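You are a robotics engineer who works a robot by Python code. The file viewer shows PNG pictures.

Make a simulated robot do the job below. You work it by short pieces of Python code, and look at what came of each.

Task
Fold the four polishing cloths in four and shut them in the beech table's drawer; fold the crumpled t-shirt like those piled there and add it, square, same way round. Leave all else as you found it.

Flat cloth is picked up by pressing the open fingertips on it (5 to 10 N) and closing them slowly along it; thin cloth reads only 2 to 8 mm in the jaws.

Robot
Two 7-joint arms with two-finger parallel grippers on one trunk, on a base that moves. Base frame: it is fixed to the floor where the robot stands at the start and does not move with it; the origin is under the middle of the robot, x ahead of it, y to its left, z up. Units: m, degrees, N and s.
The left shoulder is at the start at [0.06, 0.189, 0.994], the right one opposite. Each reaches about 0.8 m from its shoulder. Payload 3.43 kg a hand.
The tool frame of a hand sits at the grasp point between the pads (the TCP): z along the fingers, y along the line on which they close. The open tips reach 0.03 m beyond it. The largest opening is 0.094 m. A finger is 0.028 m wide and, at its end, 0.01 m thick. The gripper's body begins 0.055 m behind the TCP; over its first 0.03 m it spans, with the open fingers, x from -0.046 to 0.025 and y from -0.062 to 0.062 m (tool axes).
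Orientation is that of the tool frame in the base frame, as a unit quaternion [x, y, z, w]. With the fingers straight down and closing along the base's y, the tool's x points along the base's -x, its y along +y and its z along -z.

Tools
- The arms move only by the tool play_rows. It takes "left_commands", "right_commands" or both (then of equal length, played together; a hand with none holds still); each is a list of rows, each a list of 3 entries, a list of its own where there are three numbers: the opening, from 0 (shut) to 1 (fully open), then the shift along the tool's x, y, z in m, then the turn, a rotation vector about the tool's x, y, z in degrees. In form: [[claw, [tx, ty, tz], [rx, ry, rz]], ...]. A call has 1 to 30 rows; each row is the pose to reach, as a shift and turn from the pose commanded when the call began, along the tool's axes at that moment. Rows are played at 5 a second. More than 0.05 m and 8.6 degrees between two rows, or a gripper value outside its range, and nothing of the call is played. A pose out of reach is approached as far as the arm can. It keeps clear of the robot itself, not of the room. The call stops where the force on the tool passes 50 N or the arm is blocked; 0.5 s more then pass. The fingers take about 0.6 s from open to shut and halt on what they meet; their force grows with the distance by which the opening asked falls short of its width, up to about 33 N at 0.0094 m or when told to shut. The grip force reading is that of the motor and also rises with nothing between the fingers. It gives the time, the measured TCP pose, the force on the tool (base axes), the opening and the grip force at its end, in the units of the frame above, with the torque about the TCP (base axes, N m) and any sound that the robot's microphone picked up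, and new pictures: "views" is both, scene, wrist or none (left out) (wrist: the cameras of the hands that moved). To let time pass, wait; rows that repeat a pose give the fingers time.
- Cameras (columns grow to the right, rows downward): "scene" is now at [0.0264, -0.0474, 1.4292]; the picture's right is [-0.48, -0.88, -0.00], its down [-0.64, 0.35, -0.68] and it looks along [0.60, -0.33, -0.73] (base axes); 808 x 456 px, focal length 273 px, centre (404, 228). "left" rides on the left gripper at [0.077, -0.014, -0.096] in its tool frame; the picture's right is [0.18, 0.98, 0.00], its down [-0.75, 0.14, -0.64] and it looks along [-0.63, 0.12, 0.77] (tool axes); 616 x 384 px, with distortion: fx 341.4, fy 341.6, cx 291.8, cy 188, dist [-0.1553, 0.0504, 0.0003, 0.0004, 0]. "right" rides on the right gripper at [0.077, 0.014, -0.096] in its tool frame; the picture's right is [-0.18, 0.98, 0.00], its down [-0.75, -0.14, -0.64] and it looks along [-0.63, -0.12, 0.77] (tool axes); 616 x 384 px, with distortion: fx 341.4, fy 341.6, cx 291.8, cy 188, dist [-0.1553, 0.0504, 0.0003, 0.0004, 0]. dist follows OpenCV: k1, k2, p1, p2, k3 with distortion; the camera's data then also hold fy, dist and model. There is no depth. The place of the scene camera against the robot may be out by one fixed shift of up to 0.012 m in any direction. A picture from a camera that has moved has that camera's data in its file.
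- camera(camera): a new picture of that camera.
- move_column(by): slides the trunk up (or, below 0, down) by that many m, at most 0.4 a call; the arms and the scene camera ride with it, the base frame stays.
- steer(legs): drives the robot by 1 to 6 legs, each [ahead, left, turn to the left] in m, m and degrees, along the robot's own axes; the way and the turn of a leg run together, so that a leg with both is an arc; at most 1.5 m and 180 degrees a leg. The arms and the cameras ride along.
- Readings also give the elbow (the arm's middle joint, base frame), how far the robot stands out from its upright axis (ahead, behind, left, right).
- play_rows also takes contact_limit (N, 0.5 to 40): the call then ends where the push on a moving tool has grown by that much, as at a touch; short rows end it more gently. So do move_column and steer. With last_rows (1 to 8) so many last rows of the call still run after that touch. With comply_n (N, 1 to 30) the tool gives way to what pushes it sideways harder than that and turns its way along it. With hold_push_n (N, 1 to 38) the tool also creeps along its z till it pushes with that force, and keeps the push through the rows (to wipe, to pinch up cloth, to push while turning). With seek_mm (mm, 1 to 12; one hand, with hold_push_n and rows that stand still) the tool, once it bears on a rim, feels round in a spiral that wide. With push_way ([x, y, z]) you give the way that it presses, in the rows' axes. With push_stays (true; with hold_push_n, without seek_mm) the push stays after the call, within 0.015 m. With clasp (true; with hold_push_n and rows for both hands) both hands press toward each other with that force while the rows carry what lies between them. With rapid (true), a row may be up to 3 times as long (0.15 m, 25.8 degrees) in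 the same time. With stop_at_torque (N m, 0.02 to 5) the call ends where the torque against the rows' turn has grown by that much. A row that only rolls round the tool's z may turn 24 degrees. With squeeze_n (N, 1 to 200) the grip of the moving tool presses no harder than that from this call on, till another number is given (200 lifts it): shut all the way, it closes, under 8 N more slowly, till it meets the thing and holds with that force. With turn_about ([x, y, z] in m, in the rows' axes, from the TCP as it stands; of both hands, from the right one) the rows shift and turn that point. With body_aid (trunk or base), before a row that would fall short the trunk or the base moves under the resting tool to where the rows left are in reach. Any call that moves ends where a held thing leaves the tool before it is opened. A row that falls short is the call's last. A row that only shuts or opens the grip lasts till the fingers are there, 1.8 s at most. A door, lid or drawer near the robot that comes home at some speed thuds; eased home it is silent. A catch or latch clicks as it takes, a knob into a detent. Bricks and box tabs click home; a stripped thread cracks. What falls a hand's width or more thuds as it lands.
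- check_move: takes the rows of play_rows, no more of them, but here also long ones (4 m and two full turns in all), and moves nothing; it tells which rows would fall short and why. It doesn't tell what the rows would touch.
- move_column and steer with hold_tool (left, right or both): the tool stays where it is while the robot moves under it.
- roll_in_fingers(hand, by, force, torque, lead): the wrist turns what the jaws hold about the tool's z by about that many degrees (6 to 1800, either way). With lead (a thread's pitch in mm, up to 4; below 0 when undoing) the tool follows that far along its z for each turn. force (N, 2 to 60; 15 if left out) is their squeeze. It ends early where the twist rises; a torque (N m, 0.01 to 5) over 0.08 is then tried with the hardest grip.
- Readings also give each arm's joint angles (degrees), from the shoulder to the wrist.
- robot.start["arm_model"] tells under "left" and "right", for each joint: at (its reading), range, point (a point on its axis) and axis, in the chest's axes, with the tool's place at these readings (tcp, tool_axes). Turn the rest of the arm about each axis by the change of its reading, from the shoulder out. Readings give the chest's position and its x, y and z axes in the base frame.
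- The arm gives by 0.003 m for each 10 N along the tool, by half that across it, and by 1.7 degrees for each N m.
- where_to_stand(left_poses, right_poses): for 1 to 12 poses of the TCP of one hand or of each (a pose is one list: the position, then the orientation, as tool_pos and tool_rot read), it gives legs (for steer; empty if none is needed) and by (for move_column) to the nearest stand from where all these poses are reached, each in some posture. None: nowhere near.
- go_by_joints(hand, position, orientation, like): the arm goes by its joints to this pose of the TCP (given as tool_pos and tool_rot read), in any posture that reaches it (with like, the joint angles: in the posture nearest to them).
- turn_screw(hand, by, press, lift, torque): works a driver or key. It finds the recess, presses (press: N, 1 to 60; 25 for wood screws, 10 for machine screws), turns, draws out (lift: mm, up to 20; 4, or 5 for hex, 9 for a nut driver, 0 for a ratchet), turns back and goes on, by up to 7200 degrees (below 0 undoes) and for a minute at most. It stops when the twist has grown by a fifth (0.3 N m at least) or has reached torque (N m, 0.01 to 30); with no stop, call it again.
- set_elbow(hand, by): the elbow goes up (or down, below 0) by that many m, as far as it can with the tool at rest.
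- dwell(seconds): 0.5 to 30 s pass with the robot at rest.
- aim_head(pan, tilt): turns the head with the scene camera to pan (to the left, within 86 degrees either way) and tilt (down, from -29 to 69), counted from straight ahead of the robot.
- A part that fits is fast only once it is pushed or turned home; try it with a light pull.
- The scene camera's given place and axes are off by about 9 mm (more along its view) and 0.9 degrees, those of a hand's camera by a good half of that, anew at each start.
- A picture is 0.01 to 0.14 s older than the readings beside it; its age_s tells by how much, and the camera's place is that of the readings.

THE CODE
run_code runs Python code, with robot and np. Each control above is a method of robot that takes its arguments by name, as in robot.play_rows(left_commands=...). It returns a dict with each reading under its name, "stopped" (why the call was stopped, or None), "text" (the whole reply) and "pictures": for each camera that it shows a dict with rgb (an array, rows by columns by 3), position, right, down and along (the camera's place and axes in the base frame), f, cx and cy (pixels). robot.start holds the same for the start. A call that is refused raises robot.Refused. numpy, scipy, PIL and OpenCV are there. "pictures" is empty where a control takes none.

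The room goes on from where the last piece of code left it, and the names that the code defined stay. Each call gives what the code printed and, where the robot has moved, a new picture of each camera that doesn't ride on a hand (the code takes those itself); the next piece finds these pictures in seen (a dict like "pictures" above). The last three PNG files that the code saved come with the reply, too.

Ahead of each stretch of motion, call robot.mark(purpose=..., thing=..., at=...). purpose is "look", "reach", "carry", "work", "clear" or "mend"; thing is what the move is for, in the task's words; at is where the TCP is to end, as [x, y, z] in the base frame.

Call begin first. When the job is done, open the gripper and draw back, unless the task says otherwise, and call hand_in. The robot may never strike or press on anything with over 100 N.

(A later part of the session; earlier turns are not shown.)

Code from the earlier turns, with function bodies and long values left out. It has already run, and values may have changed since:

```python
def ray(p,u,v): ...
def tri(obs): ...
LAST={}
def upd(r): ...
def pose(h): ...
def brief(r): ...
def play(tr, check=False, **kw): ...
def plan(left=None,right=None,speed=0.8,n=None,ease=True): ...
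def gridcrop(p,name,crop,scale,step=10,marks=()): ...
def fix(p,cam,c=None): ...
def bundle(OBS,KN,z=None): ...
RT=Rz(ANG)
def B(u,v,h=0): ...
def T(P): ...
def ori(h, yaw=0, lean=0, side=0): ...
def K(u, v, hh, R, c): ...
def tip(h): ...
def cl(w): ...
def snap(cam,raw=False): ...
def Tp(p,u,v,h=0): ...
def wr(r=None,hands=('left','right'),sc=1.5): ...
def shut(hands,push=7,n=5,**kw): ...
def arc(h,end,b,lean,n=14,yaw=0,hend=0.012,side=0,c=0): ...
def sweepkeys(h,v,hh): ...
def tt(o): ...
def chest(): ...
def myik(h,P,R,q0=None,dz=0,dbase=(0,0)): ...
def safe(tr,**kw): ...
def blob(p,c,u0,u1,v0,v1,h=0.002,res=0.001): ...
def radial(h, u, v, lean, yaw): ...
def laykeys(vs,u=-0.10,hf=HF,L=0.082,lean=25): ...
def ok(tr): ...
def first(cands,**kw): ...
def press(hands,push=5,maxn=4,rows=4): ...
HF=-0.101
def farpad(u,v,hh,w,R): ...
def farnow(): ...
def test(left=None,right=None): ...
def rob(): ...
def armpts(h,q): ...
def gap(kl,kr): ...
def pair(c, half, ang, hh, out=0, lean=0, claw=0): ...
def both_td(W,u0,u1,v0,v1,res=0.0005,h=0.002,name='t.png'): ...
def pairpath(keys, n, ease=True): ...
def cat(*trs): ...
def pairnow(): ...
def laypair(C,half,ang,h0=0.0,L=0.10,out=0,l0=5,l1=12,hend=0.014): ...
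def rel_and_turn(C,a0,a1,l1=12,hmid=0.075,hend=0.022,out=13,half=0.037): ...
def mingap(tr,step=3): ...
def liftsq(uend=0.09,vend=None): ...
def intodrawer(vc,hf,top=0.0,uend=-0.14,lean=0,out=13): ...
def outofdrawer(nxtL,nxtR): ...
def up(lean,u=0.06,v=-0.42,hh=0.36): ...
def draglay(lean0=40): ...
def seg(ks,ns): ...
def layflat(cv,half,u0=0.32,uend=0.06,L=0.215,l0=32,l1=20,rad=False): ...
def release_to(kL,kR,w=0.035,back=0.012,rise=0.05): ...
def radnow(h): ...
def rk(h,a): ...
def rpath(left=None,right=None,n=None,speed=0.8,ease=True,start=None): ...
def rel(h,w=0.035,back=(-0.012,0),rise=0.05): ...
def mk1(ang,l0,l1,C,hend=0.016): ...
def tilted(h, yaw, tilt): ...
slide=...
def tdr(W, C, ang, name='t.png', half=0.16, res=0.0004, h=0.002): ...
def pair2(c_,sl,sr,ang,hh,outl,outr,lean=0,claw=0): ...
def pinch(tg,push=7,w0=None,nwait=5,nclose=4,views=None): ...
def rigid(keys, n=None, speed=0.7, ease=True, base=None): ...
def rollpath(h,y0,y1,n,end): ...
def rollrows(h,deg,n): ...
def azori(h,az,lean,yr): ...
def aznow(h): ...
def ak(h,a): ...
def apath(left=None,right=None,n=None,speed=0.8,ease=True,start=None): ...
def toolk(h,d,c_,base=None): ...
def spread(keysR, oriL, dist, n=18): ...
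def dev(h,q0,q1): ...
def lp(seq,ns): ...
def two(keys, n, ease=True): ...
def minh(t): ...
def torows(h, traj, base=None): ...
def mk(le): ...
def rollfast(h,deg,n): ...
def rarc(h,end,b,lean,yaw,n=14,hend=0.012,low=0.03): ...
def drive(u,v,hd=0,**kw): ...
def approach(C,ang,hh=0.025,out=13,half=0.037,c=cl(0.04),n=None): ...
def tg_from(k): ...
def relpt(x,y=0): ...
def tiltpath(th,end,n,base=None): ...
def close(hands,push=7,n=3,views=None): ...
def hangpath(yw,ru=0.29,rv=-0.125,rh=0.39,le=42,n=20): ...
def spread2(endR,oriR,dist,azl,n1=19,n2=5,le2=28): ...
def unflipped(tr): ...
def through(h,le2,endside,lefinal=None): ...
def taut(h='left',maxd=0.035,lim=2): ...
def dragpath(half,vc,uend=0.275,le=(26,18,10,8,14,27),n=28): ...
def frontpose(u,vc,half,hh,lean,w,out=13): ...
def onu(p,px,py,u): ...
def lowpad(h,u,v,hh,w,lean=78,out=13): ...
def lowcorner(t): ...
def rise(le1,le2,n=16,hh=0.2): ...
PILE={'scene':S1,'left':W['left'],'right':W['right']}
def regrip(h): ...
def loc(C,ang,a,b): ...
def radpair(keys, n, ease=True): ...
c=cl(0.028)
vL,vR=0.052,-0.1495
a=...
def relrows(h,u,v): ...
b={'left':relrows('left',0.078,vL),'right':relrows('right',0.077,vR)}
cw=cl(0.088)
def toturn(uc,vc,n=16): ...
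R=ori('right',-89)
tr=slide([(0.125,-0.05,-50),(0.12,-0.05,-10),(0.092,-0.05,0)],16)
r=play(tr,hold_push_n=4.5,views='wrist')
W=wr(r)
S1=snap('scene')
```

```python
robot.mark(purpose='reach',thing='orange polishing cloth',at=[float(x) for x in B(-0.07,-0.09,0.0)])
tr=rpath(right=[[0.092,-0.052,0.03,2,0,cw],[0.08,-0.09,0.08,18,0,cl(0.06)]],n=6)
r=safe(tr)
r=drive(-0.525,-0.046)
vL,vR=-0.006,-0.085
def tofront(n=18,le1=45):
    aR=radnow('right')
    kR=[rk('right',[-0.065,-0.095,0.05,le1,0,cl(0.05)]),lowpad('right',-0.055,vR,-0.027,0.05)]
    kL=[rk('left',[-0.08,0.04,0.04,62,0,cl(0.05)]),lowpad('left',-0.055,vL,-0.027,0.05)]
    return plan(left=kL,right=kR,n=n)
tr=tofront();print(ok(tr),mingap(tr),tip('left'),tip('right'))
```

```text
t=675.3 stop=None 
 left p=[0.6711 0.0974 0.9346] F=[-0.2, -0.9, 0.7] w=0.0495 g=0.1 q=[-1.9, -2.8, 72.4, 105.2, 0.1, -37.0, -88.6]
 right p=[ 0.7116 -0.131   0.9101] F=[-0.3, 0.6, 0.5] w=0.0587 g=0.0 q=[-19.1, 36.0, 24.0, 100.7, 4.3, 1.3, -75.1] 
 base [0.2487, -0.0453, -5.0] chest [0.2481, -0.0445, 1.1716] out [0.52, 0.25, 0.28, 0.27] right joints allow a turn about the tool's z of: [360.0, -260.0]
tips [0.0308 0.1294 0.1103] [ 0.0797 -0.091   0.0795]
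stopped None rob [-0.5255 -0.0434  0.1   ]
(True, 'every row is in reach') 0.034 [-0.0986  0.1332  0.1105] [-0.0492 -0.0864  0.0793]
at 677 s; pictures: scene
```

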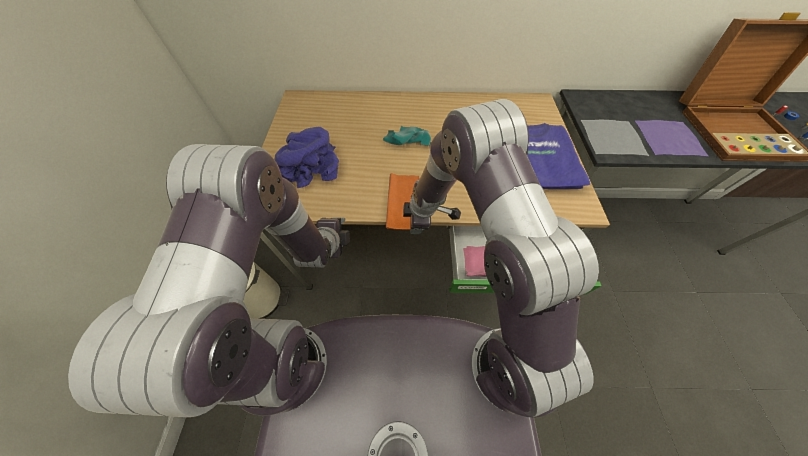

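```python
kR=[rk('right',[-0.065,-0.095,0.05,45,0,cl(0.05)]),lowpad('right',-0.045,vR,-0.027,0.05)]
kL=[rk('left',[-0.08,0.04,0.04,62,0,cl(0.05)]),lowpad('left',-0.045,vL,-0.027,0.05)]
tr=plan(left=kL,right=kR,n=14)
r=first([tr,plan(left=kL,right=kR,n=18)],views='wrist');W=wr(r);S1=snap('scene');gridcrop(S1,'s.png',(360,160,450,260),9,marks=[B(*tip('left')),B(*tip('right'))])
```

```text
variant 0
t=680.9 stop=None 
 left p=[ 0.5822 -0.0245  0.8052] F=[-0.2, -0.8, 0.9] w=0.0495 g=0.0 q=[-25.3, 56.5, 77.1, 53.0, 11.4, -84.6, -85.9]
 right p=[ 0.5736 -0.1174  0.8051] F=[-0.6, 0.8, 0.6] w=0.0488 g=0.1 q=[-25.0, 70.2, 48.2, 79.1, 11.7, -95.6, -83.5] 
 base [0.1217, -0.0286, -4.9] chest [0.1212, -0.0305, 1.1678] out [0.5, 0.25, 0.28, 0.28] left joints allow a turn about the tool's z of: [80.0, -260.0] right joints allow a turn about the tool's z of: [250.0, -90.0]
tips [-0.0387 -0.0061 -0.003 ] [-0.0391 -0.0858 -0.003 ]
at 681 s; pictures: scene, w.png, s.png
```

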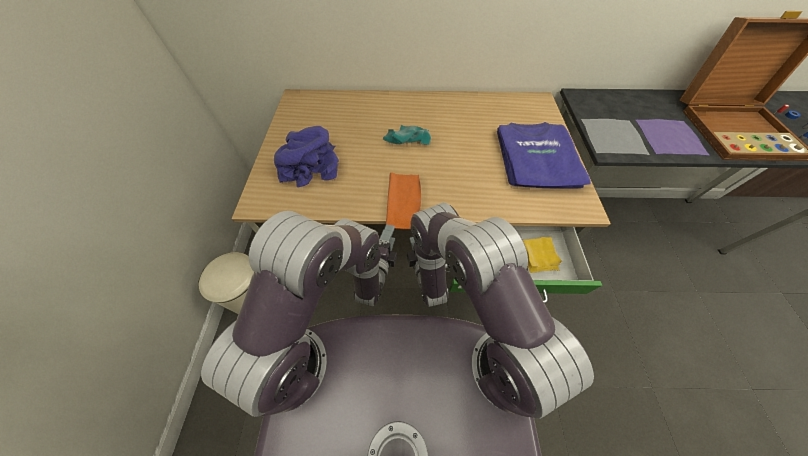

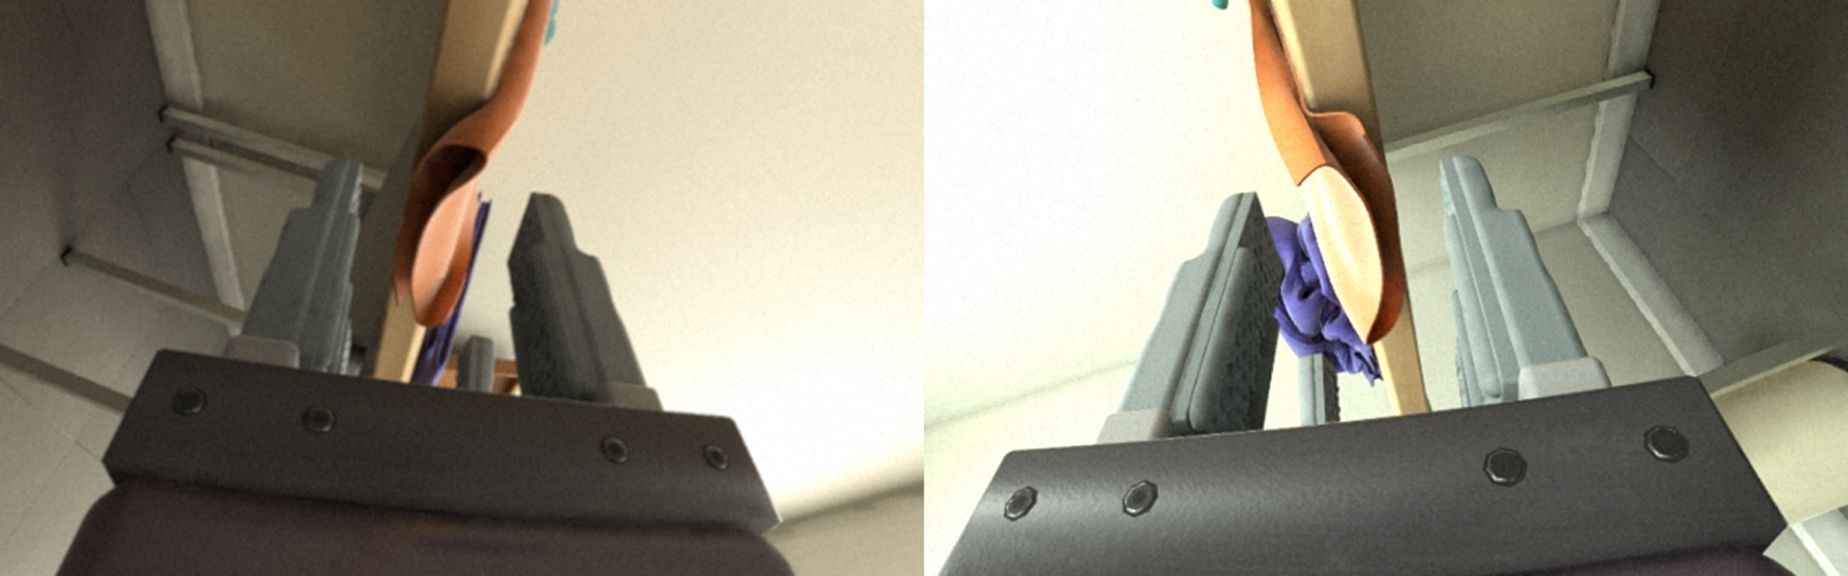

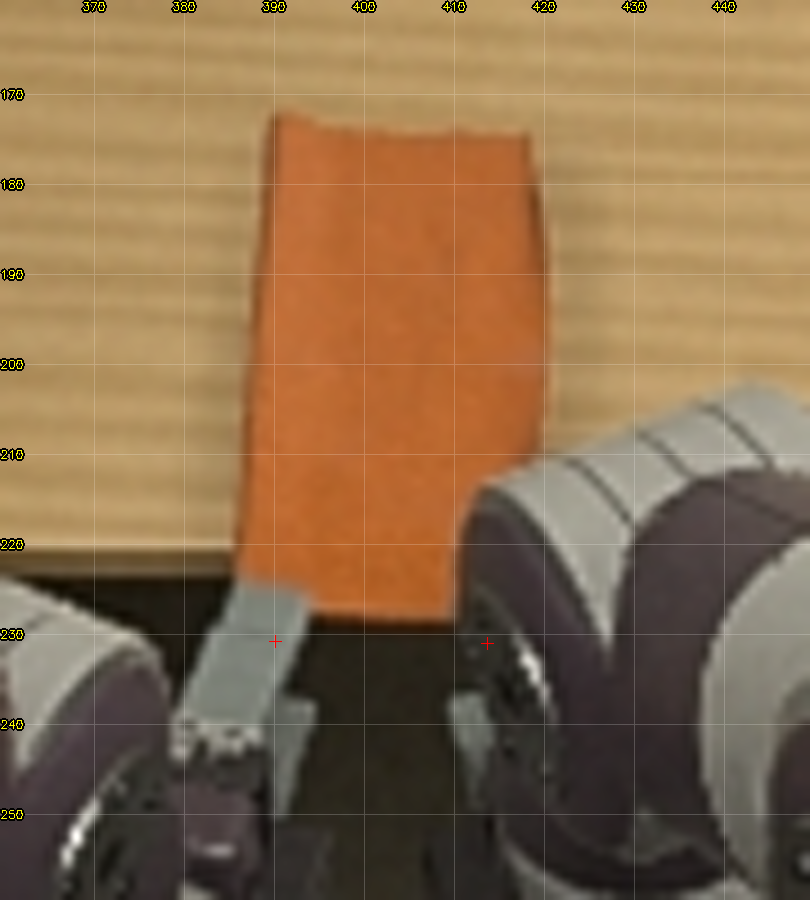

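```python
X,e=tri([(W['right'],(1366-924)/1.5,135/1.5),(W['left'],396/1.5,305/1.5)]);print('R low corner',T(X),e)
X,e=tri([(W['right'],(1297-924)/1.5,185/1.5),(W['left'],445/1.5,320/1.5)]);print('R up corner',T(X),e)
X,e=tri([(W['right'],(1378-924)/1.5,343/1.5),(W['left'],484/1.5,152/1.5)]);print('L fold',T(X),e)
X,e=tri([(W['right'],(1399-924)/1.5,290/1.5),(W['left'],415/1.5,175/1.5)]);print('low near left',T(X),e)
def onv(p,px,py,v):
    o,d=ray(p,px,py);o=T(o);d=RT.T@d;return o+d*(v-o[1])/d[1]
print([onv(W['left'],x/1.5,y/1.5,v) for x,y,v in[(430,150,-0.005),(412,185,-0.025),(400,240,-0.06)]])
print([onv(W['right'],(x-924)/1.5,y/1.5,v) for x,y,v in[(1366,135,-0.098),(1392,200,-0.065),(1398,290,-0.025)]])
```

```text
R low corner [-0.0181 -0.0943 -0.0122] [array([-3.8,  0.9]), array([-2.5, -0.6])]
R up corner [-0.0222 -0.0871  0.0115] [array([-2. ,  0.7]), array([-1.3, -0.5])]
L fold [-0.027   0.0075  0.0038] [array([-3.5,  1.1]), array([-5.4, -1.7])]
low near left [-0.0196 -0.0155 -0.0134] [array([-0.4,  0.1]), array([-0.5, -0.1])]
[array([-0.0179, -0.005 , -0.0103]), array([-0.0143, -0.025 , -0.0143]), array([-0.0099, -0.06  , -0.0155])]
[array([-0.0233, -0.098 , -0.0133]), array([-0.0183, -0.065 , -0.018 ]), array([-0.0264, -0.025 , -0.0124])]
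at 681 s; pictures: none, as the robot has not moved
```

```python
vR=-0.0825
def scoop(vL,vR):
    P=[(-0.03,-0.027,.05),(-0.016,-0.027,.05),(-0.006,-0.027,.05),(-0.008,-0.022,.045),(-0.012,-0.016,.038),(-0.016,-0.009,.031),(-0.018,-0.003,.025),(-0.012,-0.002,.023),(-0.006,-0.002,.022)]
    return {h:[lowpad(h,u,v,hh,w) for u,hh,w in P] for h,v in(('left',vL),('right',vR))}
tr=scoop(vL,vR)
robot.mark(purpose='reach',thing='orange polishing cloth',at=[float(x) for x in tr['right'][-1][0]])
r=safe(tr,views='wrist');W=wr(r)
```

```text
t=683.0 stop=None 
 left p=[ 0.6167 -0.0267  0.8163] F=[0.3, -0.2, 0.7] w=0.0205 g=0.1 q=[-22.3, 55.9, 73.8, 52.1, 8.9, -80.6, -87.1]
 right p=[ 0.6091 -0.1172  0.8168] F=[-0.7, 0.9, 0.5] w=0.0208 g=0.1 q=[-22.4, 68.3, 45.4, 78.1, 9.2, -90.2, -85.8] 
 base [0.1217, -0.0286, -4.9] chest [0.1215, -0.0306, 1.1678] out [0.53, 0.25, 0.27, 0.28] left joints allow a turn about the tool's z of: [80.0, -260.0] right joints allow a turn about the tool's z of: [250.0, -80.0]
tips [-0.004  -0.0051  0.0084] [-0.0037 -0.0826  0.0088]
at 683 s; pictures: scene, w.png
```

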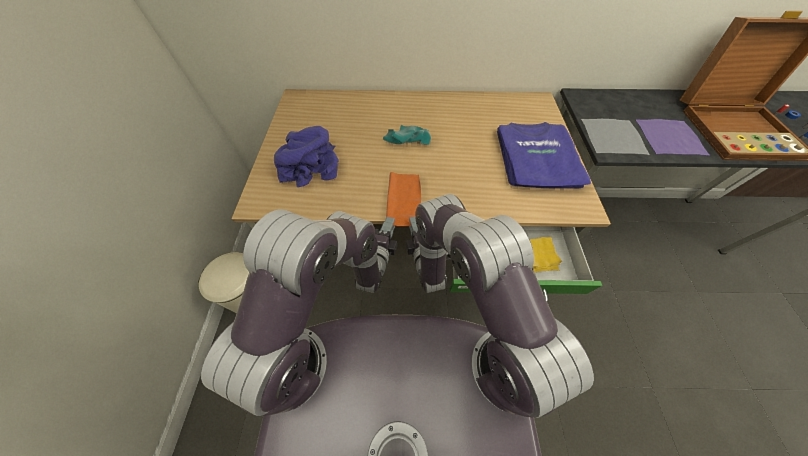

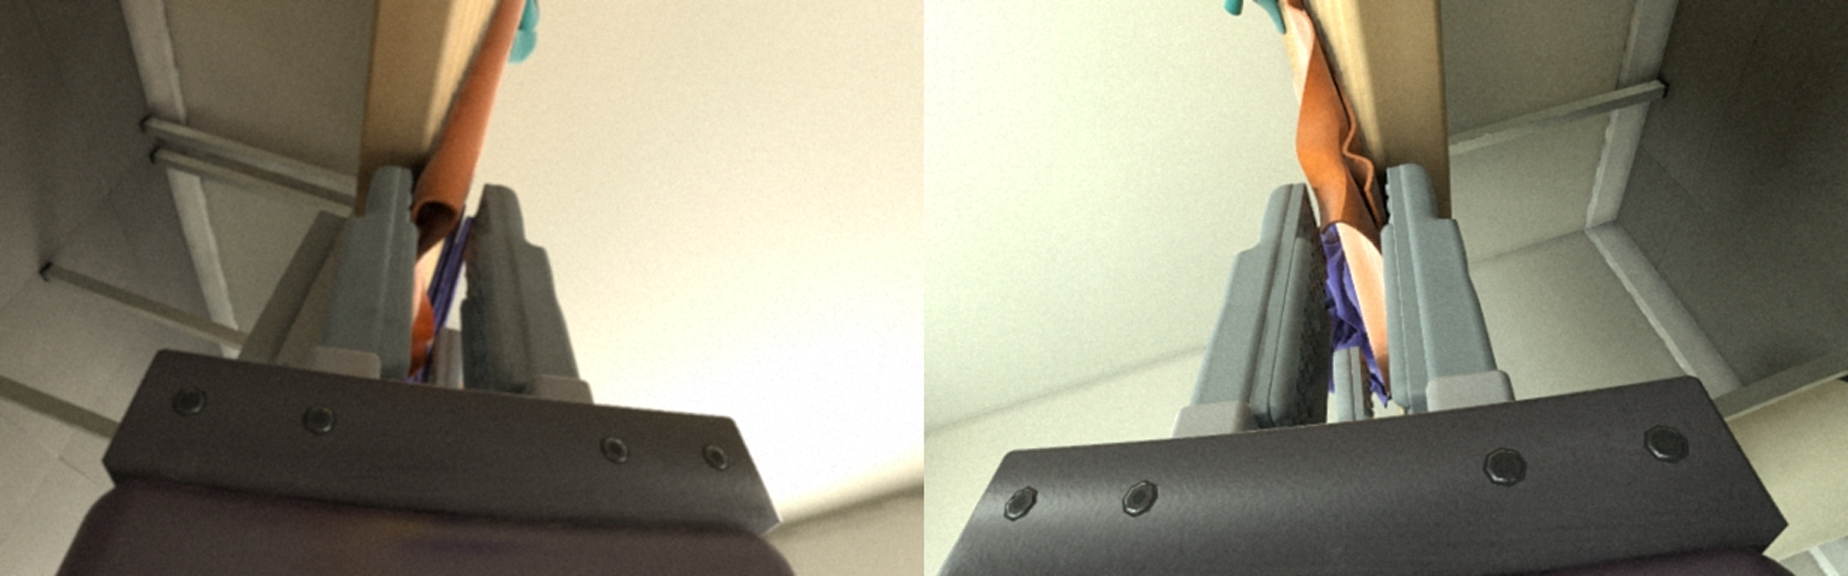

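```python
def shutlevel():
    tr={}
    for h in('left','right'):
        t=tip(h);R=pose(h)[1]
        tr[h]=[K(t[0]+0.0002,t[1],t[2]-0.001,R,cl(0.013)),K(t[0],t[1],0.0068,R,cl(0.0075)),K(t[0]-0.0003,t[1],0.0062,R,0),K(t[0]-0.0006,t[1],0.006,R,0),K(t[0]-0.0006,t[1],0.006,R,0),K(t[0]-0.0006,t[1],0.006,R,0)]
    r=play(tr,views='wrist');brief(r)
    for h in('left','right'):
        if r[h+'_grip_force']<25 if h+'_grip_force' in r else False: r=regrip(h)
    return r
print([k for k in LAST if 'left' in k])
r=shutlevel();W=wr()
```

```text
['left_tool_pos', 'left_tool_rot', 'left_wrist_force', 'left_torque', 'left_width', 'left_finger_force', 'left_joint angles', 'left_elbow', 'trunk travel left (down, up)', "left joints allow a turn about the tool's z of", 'left_mean force', 'left hand out of reach, approached as far as the arm can', 'stopped in row 5 (left hand)']
t=694.2 stop=None 
 left p=[ 0.617  -0.0268  0.8145] F=[-0.2, -0.6, 1.0] w=0.0079 g=9.0 q=[-22.2, 56.4, 73.6, 51.8, 8.8, -80.5, -87.1]
 right p=[ 0.6086 -0.117   0.8144] F=[-0.5, 1.2, 0.4] w=0.0030 g=33.1 q=[-22.4, 68.8, 45.3, 77.7, 9.2, -90.0, -85.8] 
 base [0.1217, -0.0286, -4.9] chest [0.1214, -0.0306, 1.1678] out [0.53, 0.25, 0.27, 0.28] left joints allow a turn about the tool's z of: [80.0, -260.0] right joints allow a turn about the tool's z of: [250.0, -80.0]
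at 694 s; pictures: scene, w.png
```

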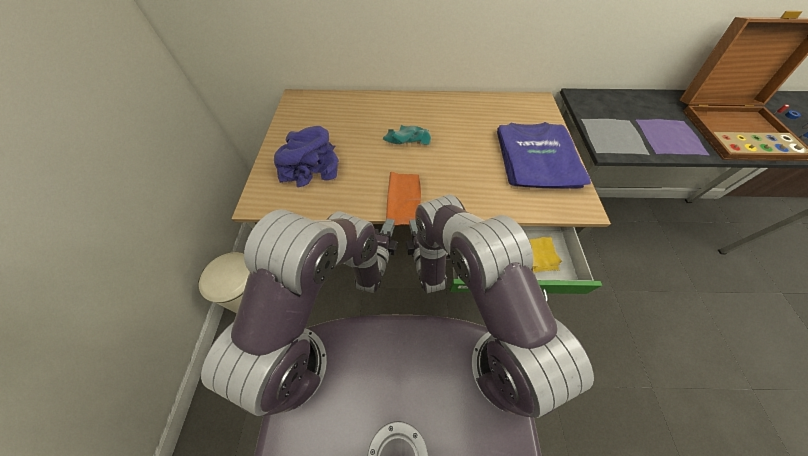

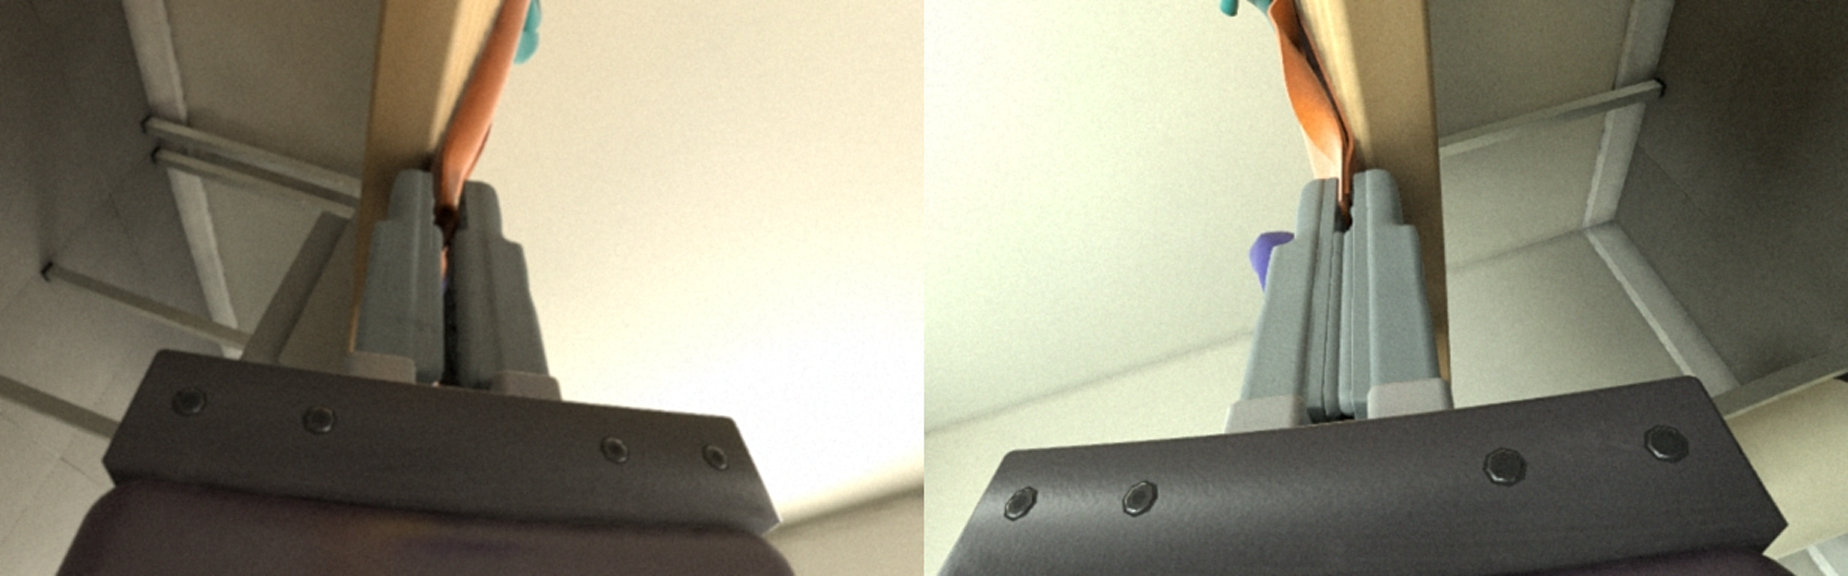

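```python
r=upd(robot.play_rows(left_commands=[[0,[0,0,0.0005],[0,0,0]],[0,[0,0,0.001],[0,0,0]]]));brief(r)
```

```text
t=695.1 stop=None 
 left p=[ 0.6173 -0.0273  0.814 ] F=[0.1, -0.6, 0.8] w=0.0079 g=9.1 q=[-22.3, 56.6, 73.5, 51.7, 8.9, -80.4, -87.1]
 right p=[ 0.6087 -0.117   0.8144] F=[-0.5, 1.2, 0.5] w=0.0030 g=32.7 q=[-22.4, 68.8, 45.3, 77.7, 9.2, -90.0, -85.8] 
 base [0.1217, -0.0286, -4.9] chest [0.1215, -0.0306, 1.1678] out [0.53, 0.25, 0.27, 0.28] left joints allow a turn about the tool's z of: [80.0, -260.0]
at 695 s; pictures: scene
```

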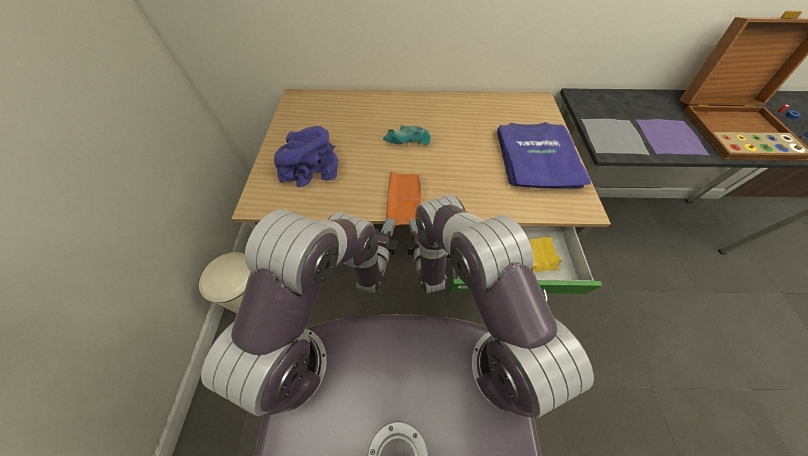

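```python
r=upd(robot.play_rows(left_commands=[[cl(0.0135),[0,0,0.0003],[0,0,0]],[cl(0.0135),[0,0,0.0],[0,0,0]],[0,[0,0,0.0005],[0,0,0]],[0,[0,0,0.0005],[0,0,0]],[0,[0,0,0.0005],[0,0,0]]],views='wrist'));brief(r);print(r['text'][:1500]);W=wr(r,('left',))
```

```text
t=701.0 stop=None 
 left p=[ 0.6178 -0.0272  0.8141] F=[0.1, -0.7, 0.7] w=0.0030 g=5.3 q=[-22.2, 56.5, 73.4, 51.7, 8.8, -80.2, -87.1]
 right p=[ 0.6086 -0.117   0.8144] F=[-0.5, 1.0, 0.4] w=0.0030 g=32.8 q=[-22.4, 68.8, 45.3, 77.7, 9.2, -90.0, -85.8] 
 base [0.1217, -0.0286, -4.9] chest [0.1214, -0.0306, 1.1678] out [0.53, 0.25, 0.27, 0.28] left joints allow a turn about the tool's z of: [80.0, -260.0]
t: 701.0
left_tool_pos: [0.6178, -0.0272, 0.8141]
left_tool_rot: [0.617, 0.469, 0.359, 0.52]
left_wrist_force: [0.1, -0.7, 0.7]
left_mean force: [0.19, -0.6, 0.7]
left_torque: [0.03, 0.09, 0.09]
left_width: 0.003
left_finger_force: 5.3
left_joint angles: [-22.2, 56.5, 73.4, 51.7, 8.8, -80.2, -87.1]
left_elbow: [0.402, 0.0481, 1.127]
right_tool_pos: [0.6086, -0.117, 0.8144]
right_tool_rot: [0.576, -0.52, 0.403, -0.485]
right_wrist_force: [-0.5, 1.0, 0.4]
right_mean force: [-0.57, 1.07, 0.57]
right_torque: [-0.08, 0.11, -0.17]
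right_width: 0.003
right_finger_force: 32.8
right_joint angles: [-22.4, 68.8, 45.3, 77.7, 9.2, -90.0, -85.8]
right_elbow: [0.4289, -0.1389, 1.129]
left joints allow a turn about the tool's z of: [80.0, -260.0]
trunk travel left (down, up): [-0.744, 0.246]
robot x, y, heading: [0.1217, -0.0286, -4.9]
stands out: [0.53, 0.25, 0.27, 0.28]
chest position: [0.1214, -0.0306, 1.1678]
chest axes: [[0.9965, -0.0835, -0.0018], [0.0835, 0.9965, 0.0], [0.0018, -0.0001, 1.0]]
head pan, tilt: [0.1, 58.1]
at 701 s; pictures: scene, w.png
```

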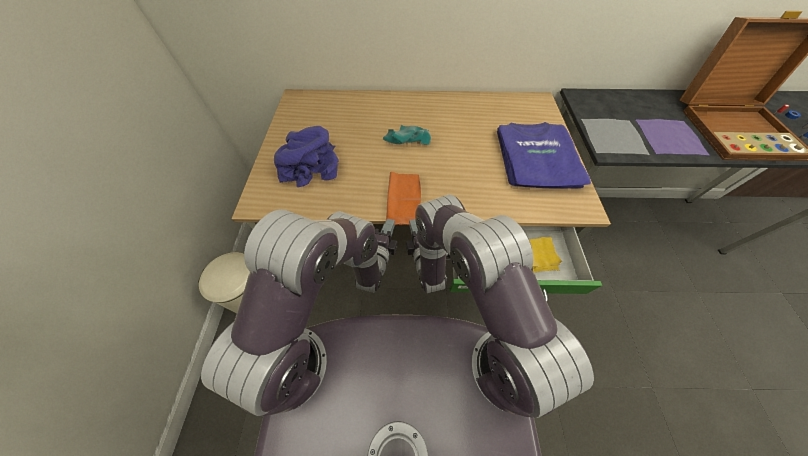

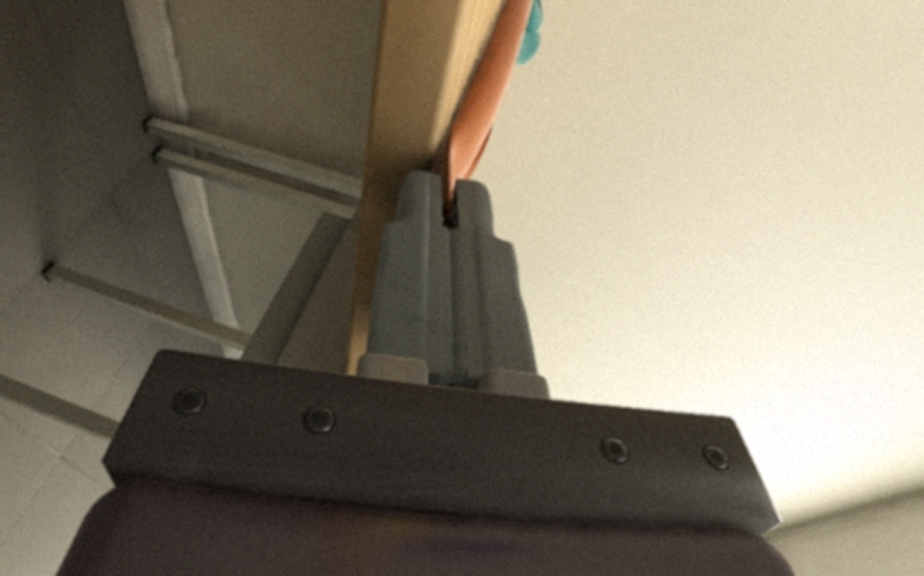

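```python
r=upd(robot.play_rows(left_commands=[[cl(0.0075),[0.0003,0,0],[0,0,0]],[0,[0.0006,0,0],[0,0,0]],[0,[0.0006,0,0],[0,0,0]],[0,[0.0006,0,0],[0,0,0]]],squeeze_n=200));brief(r)
```

```text
t=702.2 stop=None 
 left p=[ 0.6175 -0.0272  0.8142] F=[0.2, -0.6, 0.8] w=0.0026 g=33.0 q=[-22.2, 56.4, 73.5, 51.8, 8.8, -80.1, -87.1]
 right p=[ 0.6086 -0.117   0.8144] F=[-0.5, 1.2, 0.5] w=0.0030 g=33.3 q=[-22.4, 68.8, 45.3, 77.7, 9.2, -90.0, -85.8] 
 base [0.1217, -0.0286, -4.9] chest [0.1214, -0.0306, 1.1678] out [0.53, 0.25, 0.27, 0.28] left joints allow a turn about the tool's z of: [80.0, -260.0]
at 702 s; pictures: scene
```

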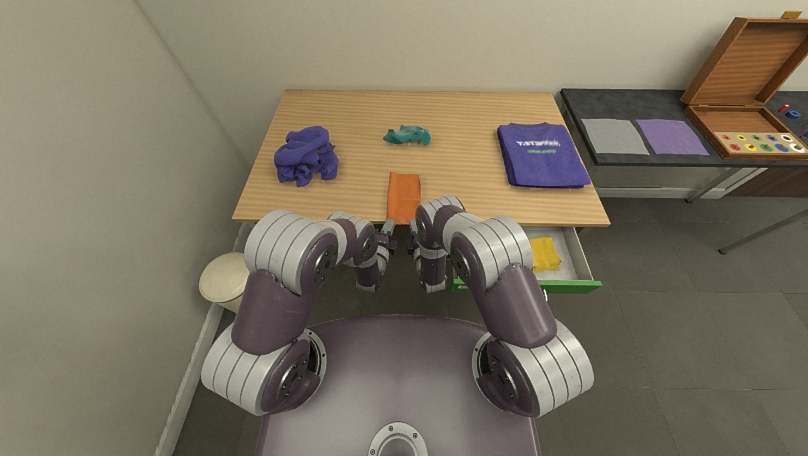

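```python
def liftstrip():
    pn=pairnow();vc=pn[1];hf=pn[2]
    ks=[pn+[13,78,0],[0.005,vc,hf,0,0.06,13,72,0],[0.025,vc,hf,0,0.15,13,62,0],[0.015,vc,hf,0,0.23,13,52,0],[-0.045,vc,hf,0,0.25,13,47,0],[-0.165,vc,hf,0,0.225,13,40,0]]
    return pairpath(ks,20)
tr=liftstrip()
robot.mark(purpose='carry',thing='orange polishing cloth',at=[float(x) for x in B(-0.165,-0.365,0.25)])
r=safe(tr)
if r and not r['stopped']:
    r=drive(-0.524,-0.328);robot.dwell(seconds=0.8)
    S1=snap('scene');W=wr();gridcrop(S1,'s.png',(330,190,530,310),6);print(pairnow())
    pk=blob(PILE['scene'],'pink',-0.2,0.02,-0.46,-0.22,h=HF+0.008) if 0 else None
```

```text
t=707.2 stop=None 
 left p=[ 0.465  -0.0136  1.049 ] F=[0.3, -0.8, 0.5] w=0.0026 g=33.2 q=[-32.2, -19.0, 47.9, 130.8, 22.2, -22.6, -86.3]
 right p=[ 0.4571 -0.1038  1.0493] F=[-0.4, 1.1, 0.4] w=0.0026 g=33.0 q=[-32.6, -5.7, 31.6, 140.6, 18.2, -29.0, -81.1] 
 base [0.1217, -0.0286, -4.9] chest [0.1196, -0.0306, 1.1707] out [0.37, 0.25, 0.29, 0.28] left joints allow a turn about the tool's z of: [90.0, -260.0] right joints allow a turn about the tool's z of: [260.0, -90.0]
tips [-0.166  -0.0053  0.2247] [-0.166  -0.0823  0.225 ]
stopped None rob [-0.5249 -0.3284  0.4   ]
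[np.float64(-0.16369198921059175), np.float64(-0.32903891900456117), np.float64(0.03857595268301379), np.float64(-0.1073979050154076), np.float64(0.22459688661866056)]
at 711 s; pictures: scene, w.png, s.png
```

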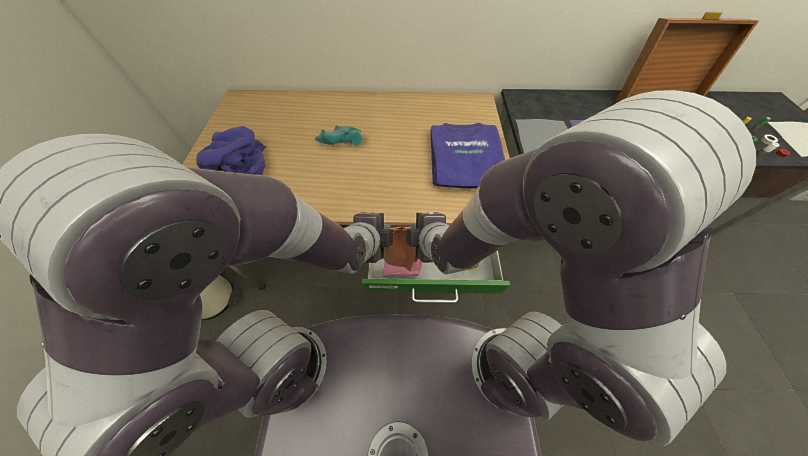

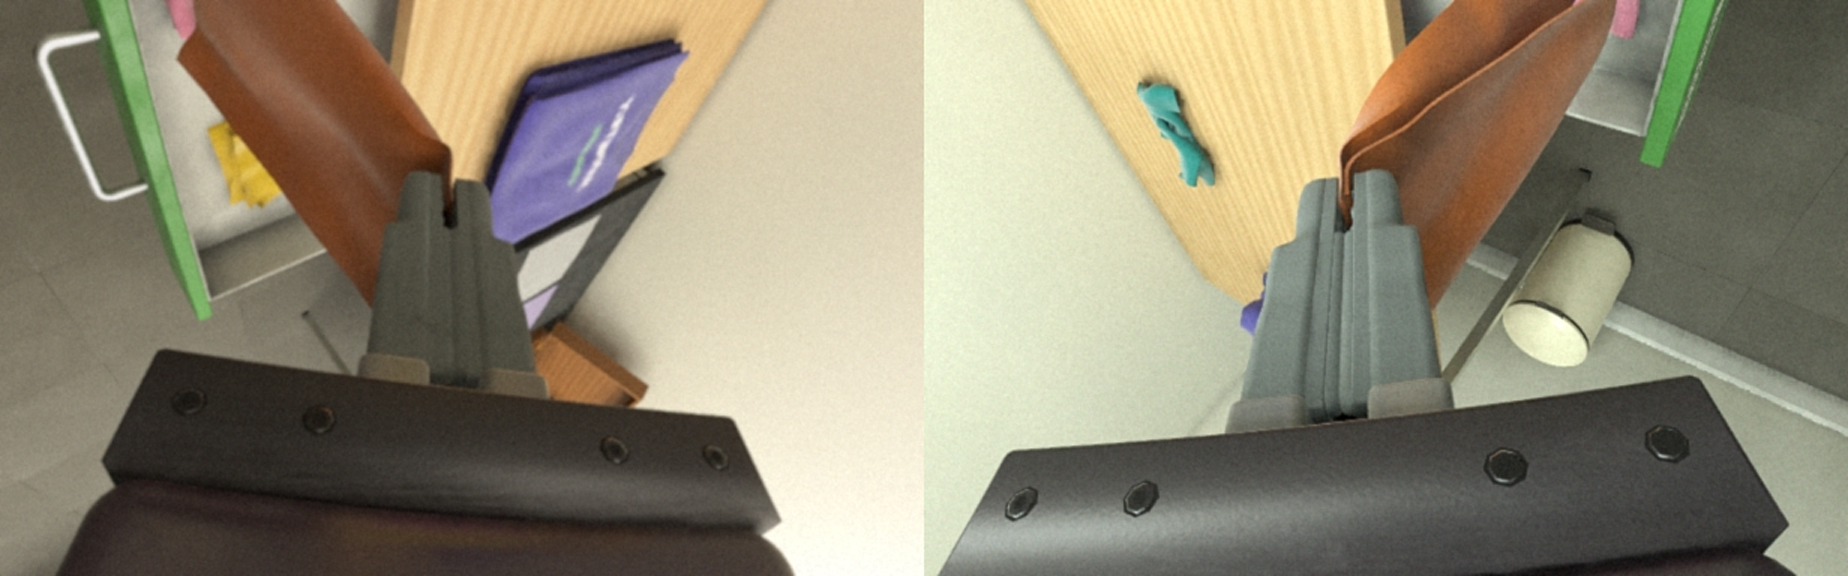

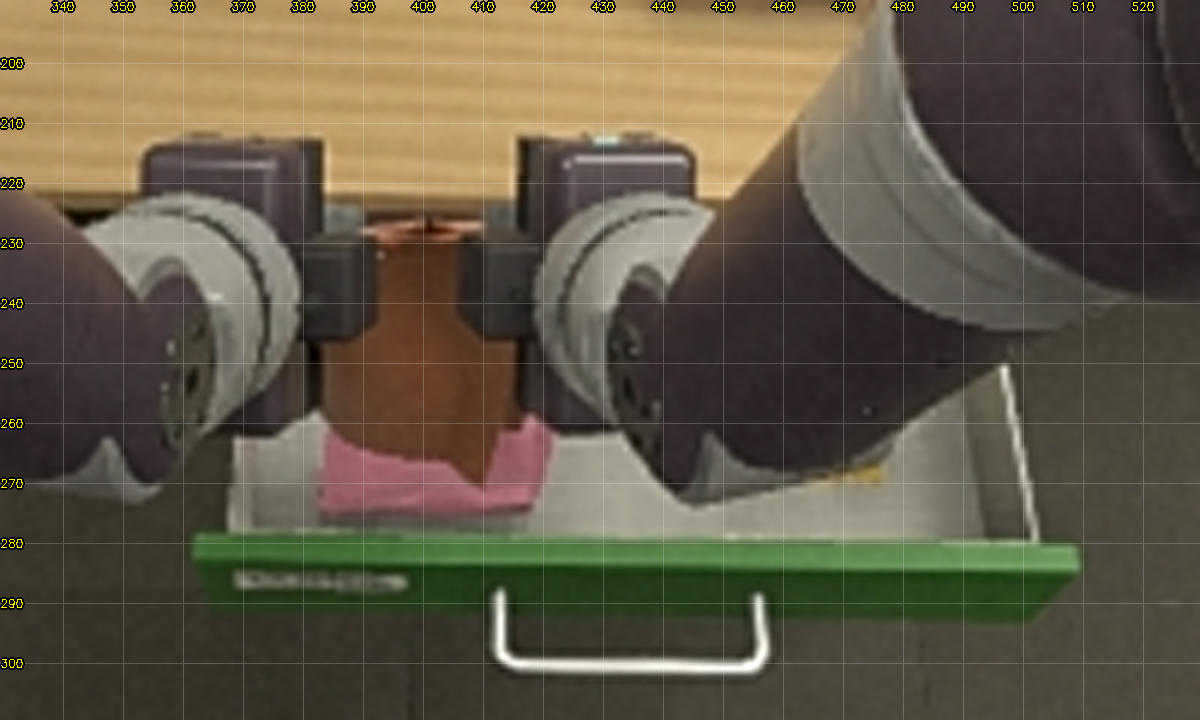

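```python
pn=pairnow();vc=-0.329;hf=pn[2]
ks=[pn+[13,40,0],[-0.165,vc,hf,0,0.17,13,37,0],[-0.155,vc,hf,0,0.138,13,35,0],[-0.122,vc,hf,0,0.124,13,35,0],[-0.088,vc,hf,0,0.097,13,35,0],[-0.058,vc,hf,0,0.067,13,35,0],[-0.036,vc,hf,0,0.042,13,35,0]]
tr=pairpath(ks,17)
robot.mark(purpose='work',thing='orange polishing cloth (second fold, in the drawer)',at=[float(x) for x in tr['right'][-1][0]])
r=safe(tr,views='wrist');W=wr(r);S1=snap('scene');W['scene']=S1
both_td(W,-0.21,0.03,-0.44,-0.22,res=0.0004,h=HF+0.015)
```

```text
t=714.9 stop=None 
 left p=[ 0.5721 -0.3082  0.868 ] F=[0.1, -0.5, 0.7] w=0.0026 g=33.0 q=[-18.2, 33.0, 47.3, 93.6, -4.4, -31.2, -71.8]
 right p=[ 0.5643 -0.3986  0.8681] F=[-0.6, 0.9, 0.6] w=0.0026 g=32.9 q=[-18.2, 36.8, 40.5, 98.5, -3.9, -33.0, -71.5] 
 base [0.0976, -0.3125, -4.6] chest [0.0984, -0.314, 1.1707] out [0.5, 0.25, 0.27, 0.27] left joints allow a turn about the tool's z of: [100.0, -240.0] right joints allow a turn about the tool's z of: [240.0, -100.0]
tips [-0.0357 -0.2895  0.0421] [-0.0356 -0.3667  0.0422]
at 715 s; pictures: scene, w.png, t.png
```

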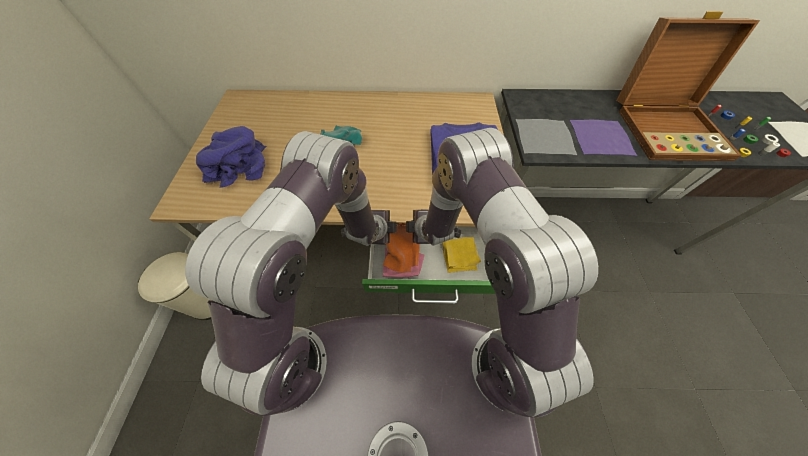

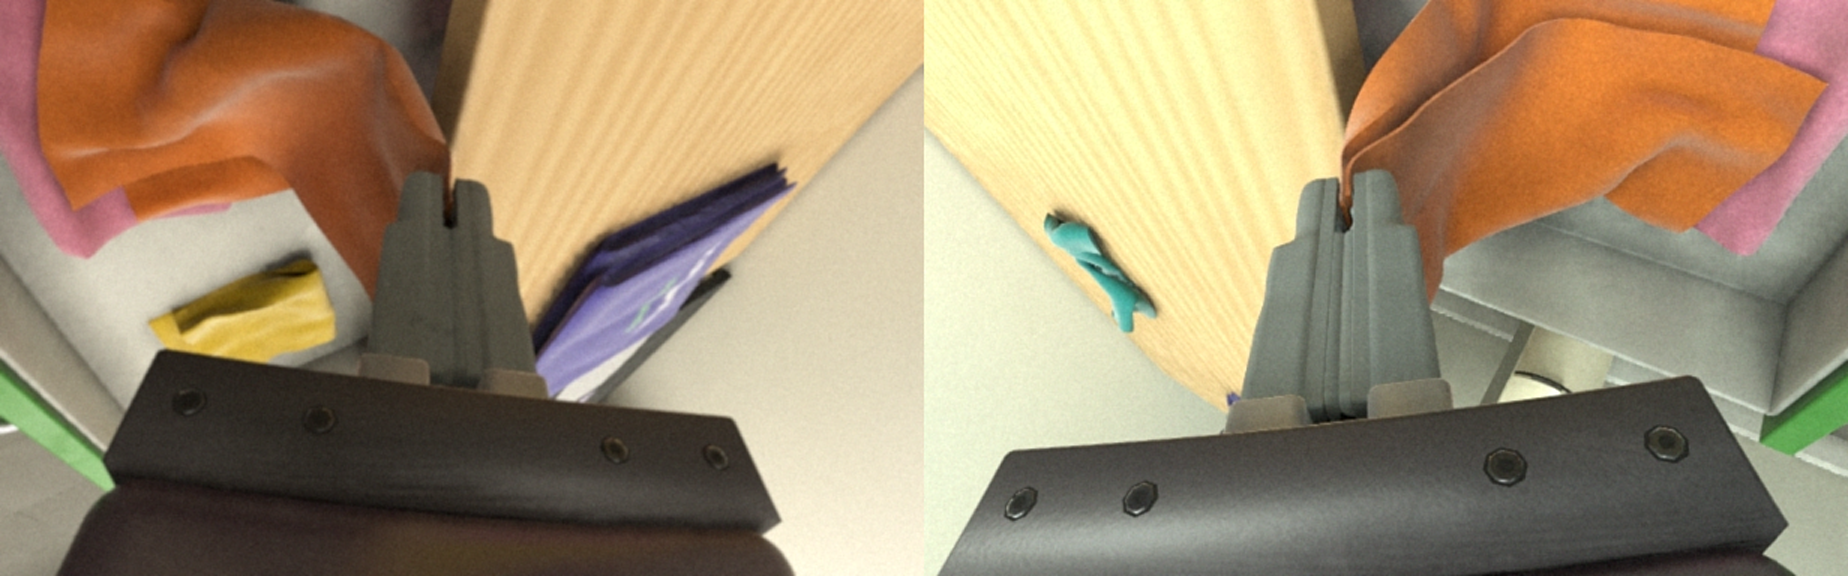

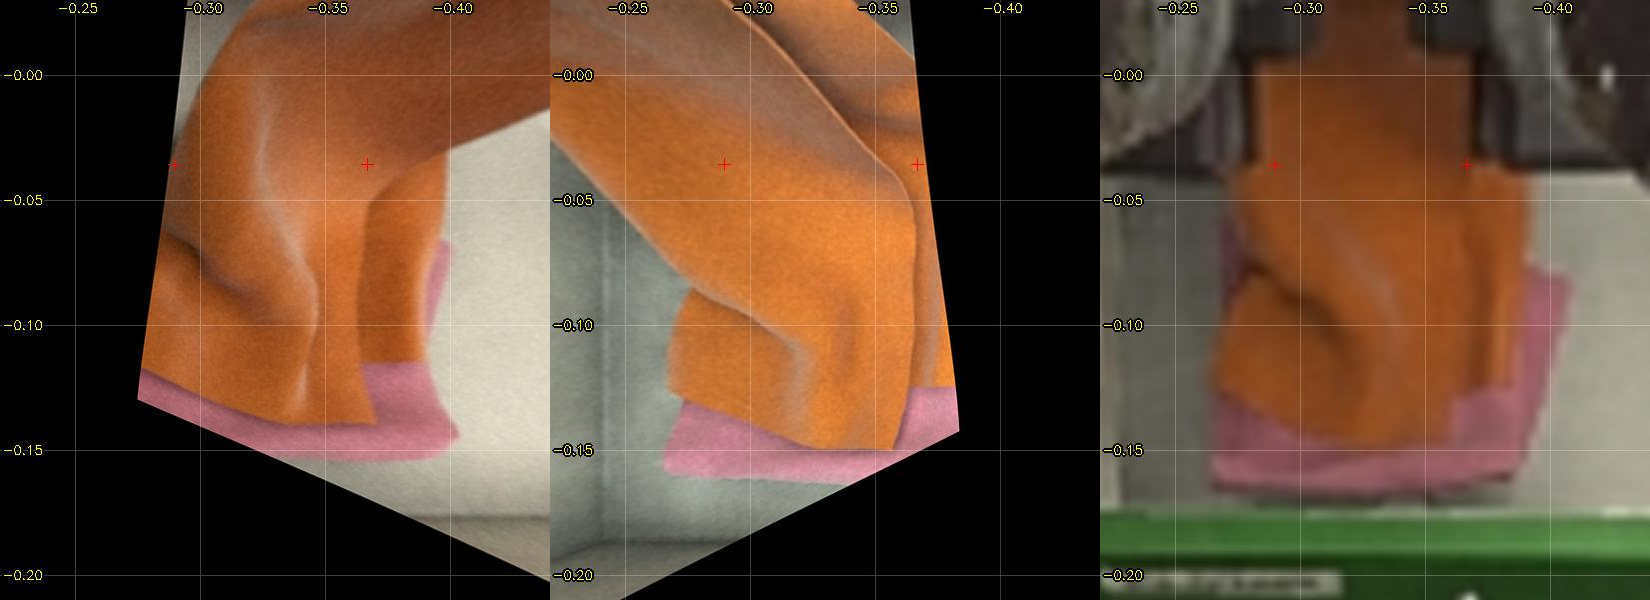

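```python
pn=pairnow();vc=-0.327
ks=[pn+[13,35,0],[-0.022,vc,hf,0,0.036,13,34,0],[-0.028,vc,hf,0,0.014,13,31,0],[-0.05,vc,hf,0,-0.016,13,25,0],[-0.07,vc,hf,0,-0.042,13,19,0],[-0.084,vc,hf,0,-0.056,13,17,0]]
tr=pairpath(ks,11)
robot.mark(purpose='work',thing='orange polishing cloth (second fold, in the drawer)',at=[float(x) for x in tr['right'][-1][0]])
r=safe(tr,views='wrist');W=wr(r);S1=snap('scene');W['scene']=S1
both_td(W,-0.21,0.03,-0.44,-0.22,res=0.0004,h=HF+0.017)
```

```text
t=717.9 stop=None 
 left p=[ 0.5326 -0.3042  0.7734] F=[0.4, -0.8, 0.5] w=0.0026 g=32.9 q=[-17.1, 50.4, 40.8, 86.0, -24.4, -18.7, -50.4]
 right p=[ 0.5253 -0.3938  0.7739] F=[-0.4, 1.1, 0.5] w=0.0026 g=32.6 q=[-17.7, 52.9, 35.8, 89.6, -20.7, -19.8, -53.2] 
 base [0.0976, -0.3125, -4.6] chest [0.0991, -0.3139, 1.1708] out [0.46, 0.25, 0.27, 0.27] left joints allow a turn about the tool's z of: [220.0, -220.0] right joints allow a turn about the tool's z of: [230.0, -220.0]
tips [-0.0837 -0.289  -0.0566] [-0.0831 -0.3655 -0.0561]
at 718 s; pictures: scene, w.png, t.png
```

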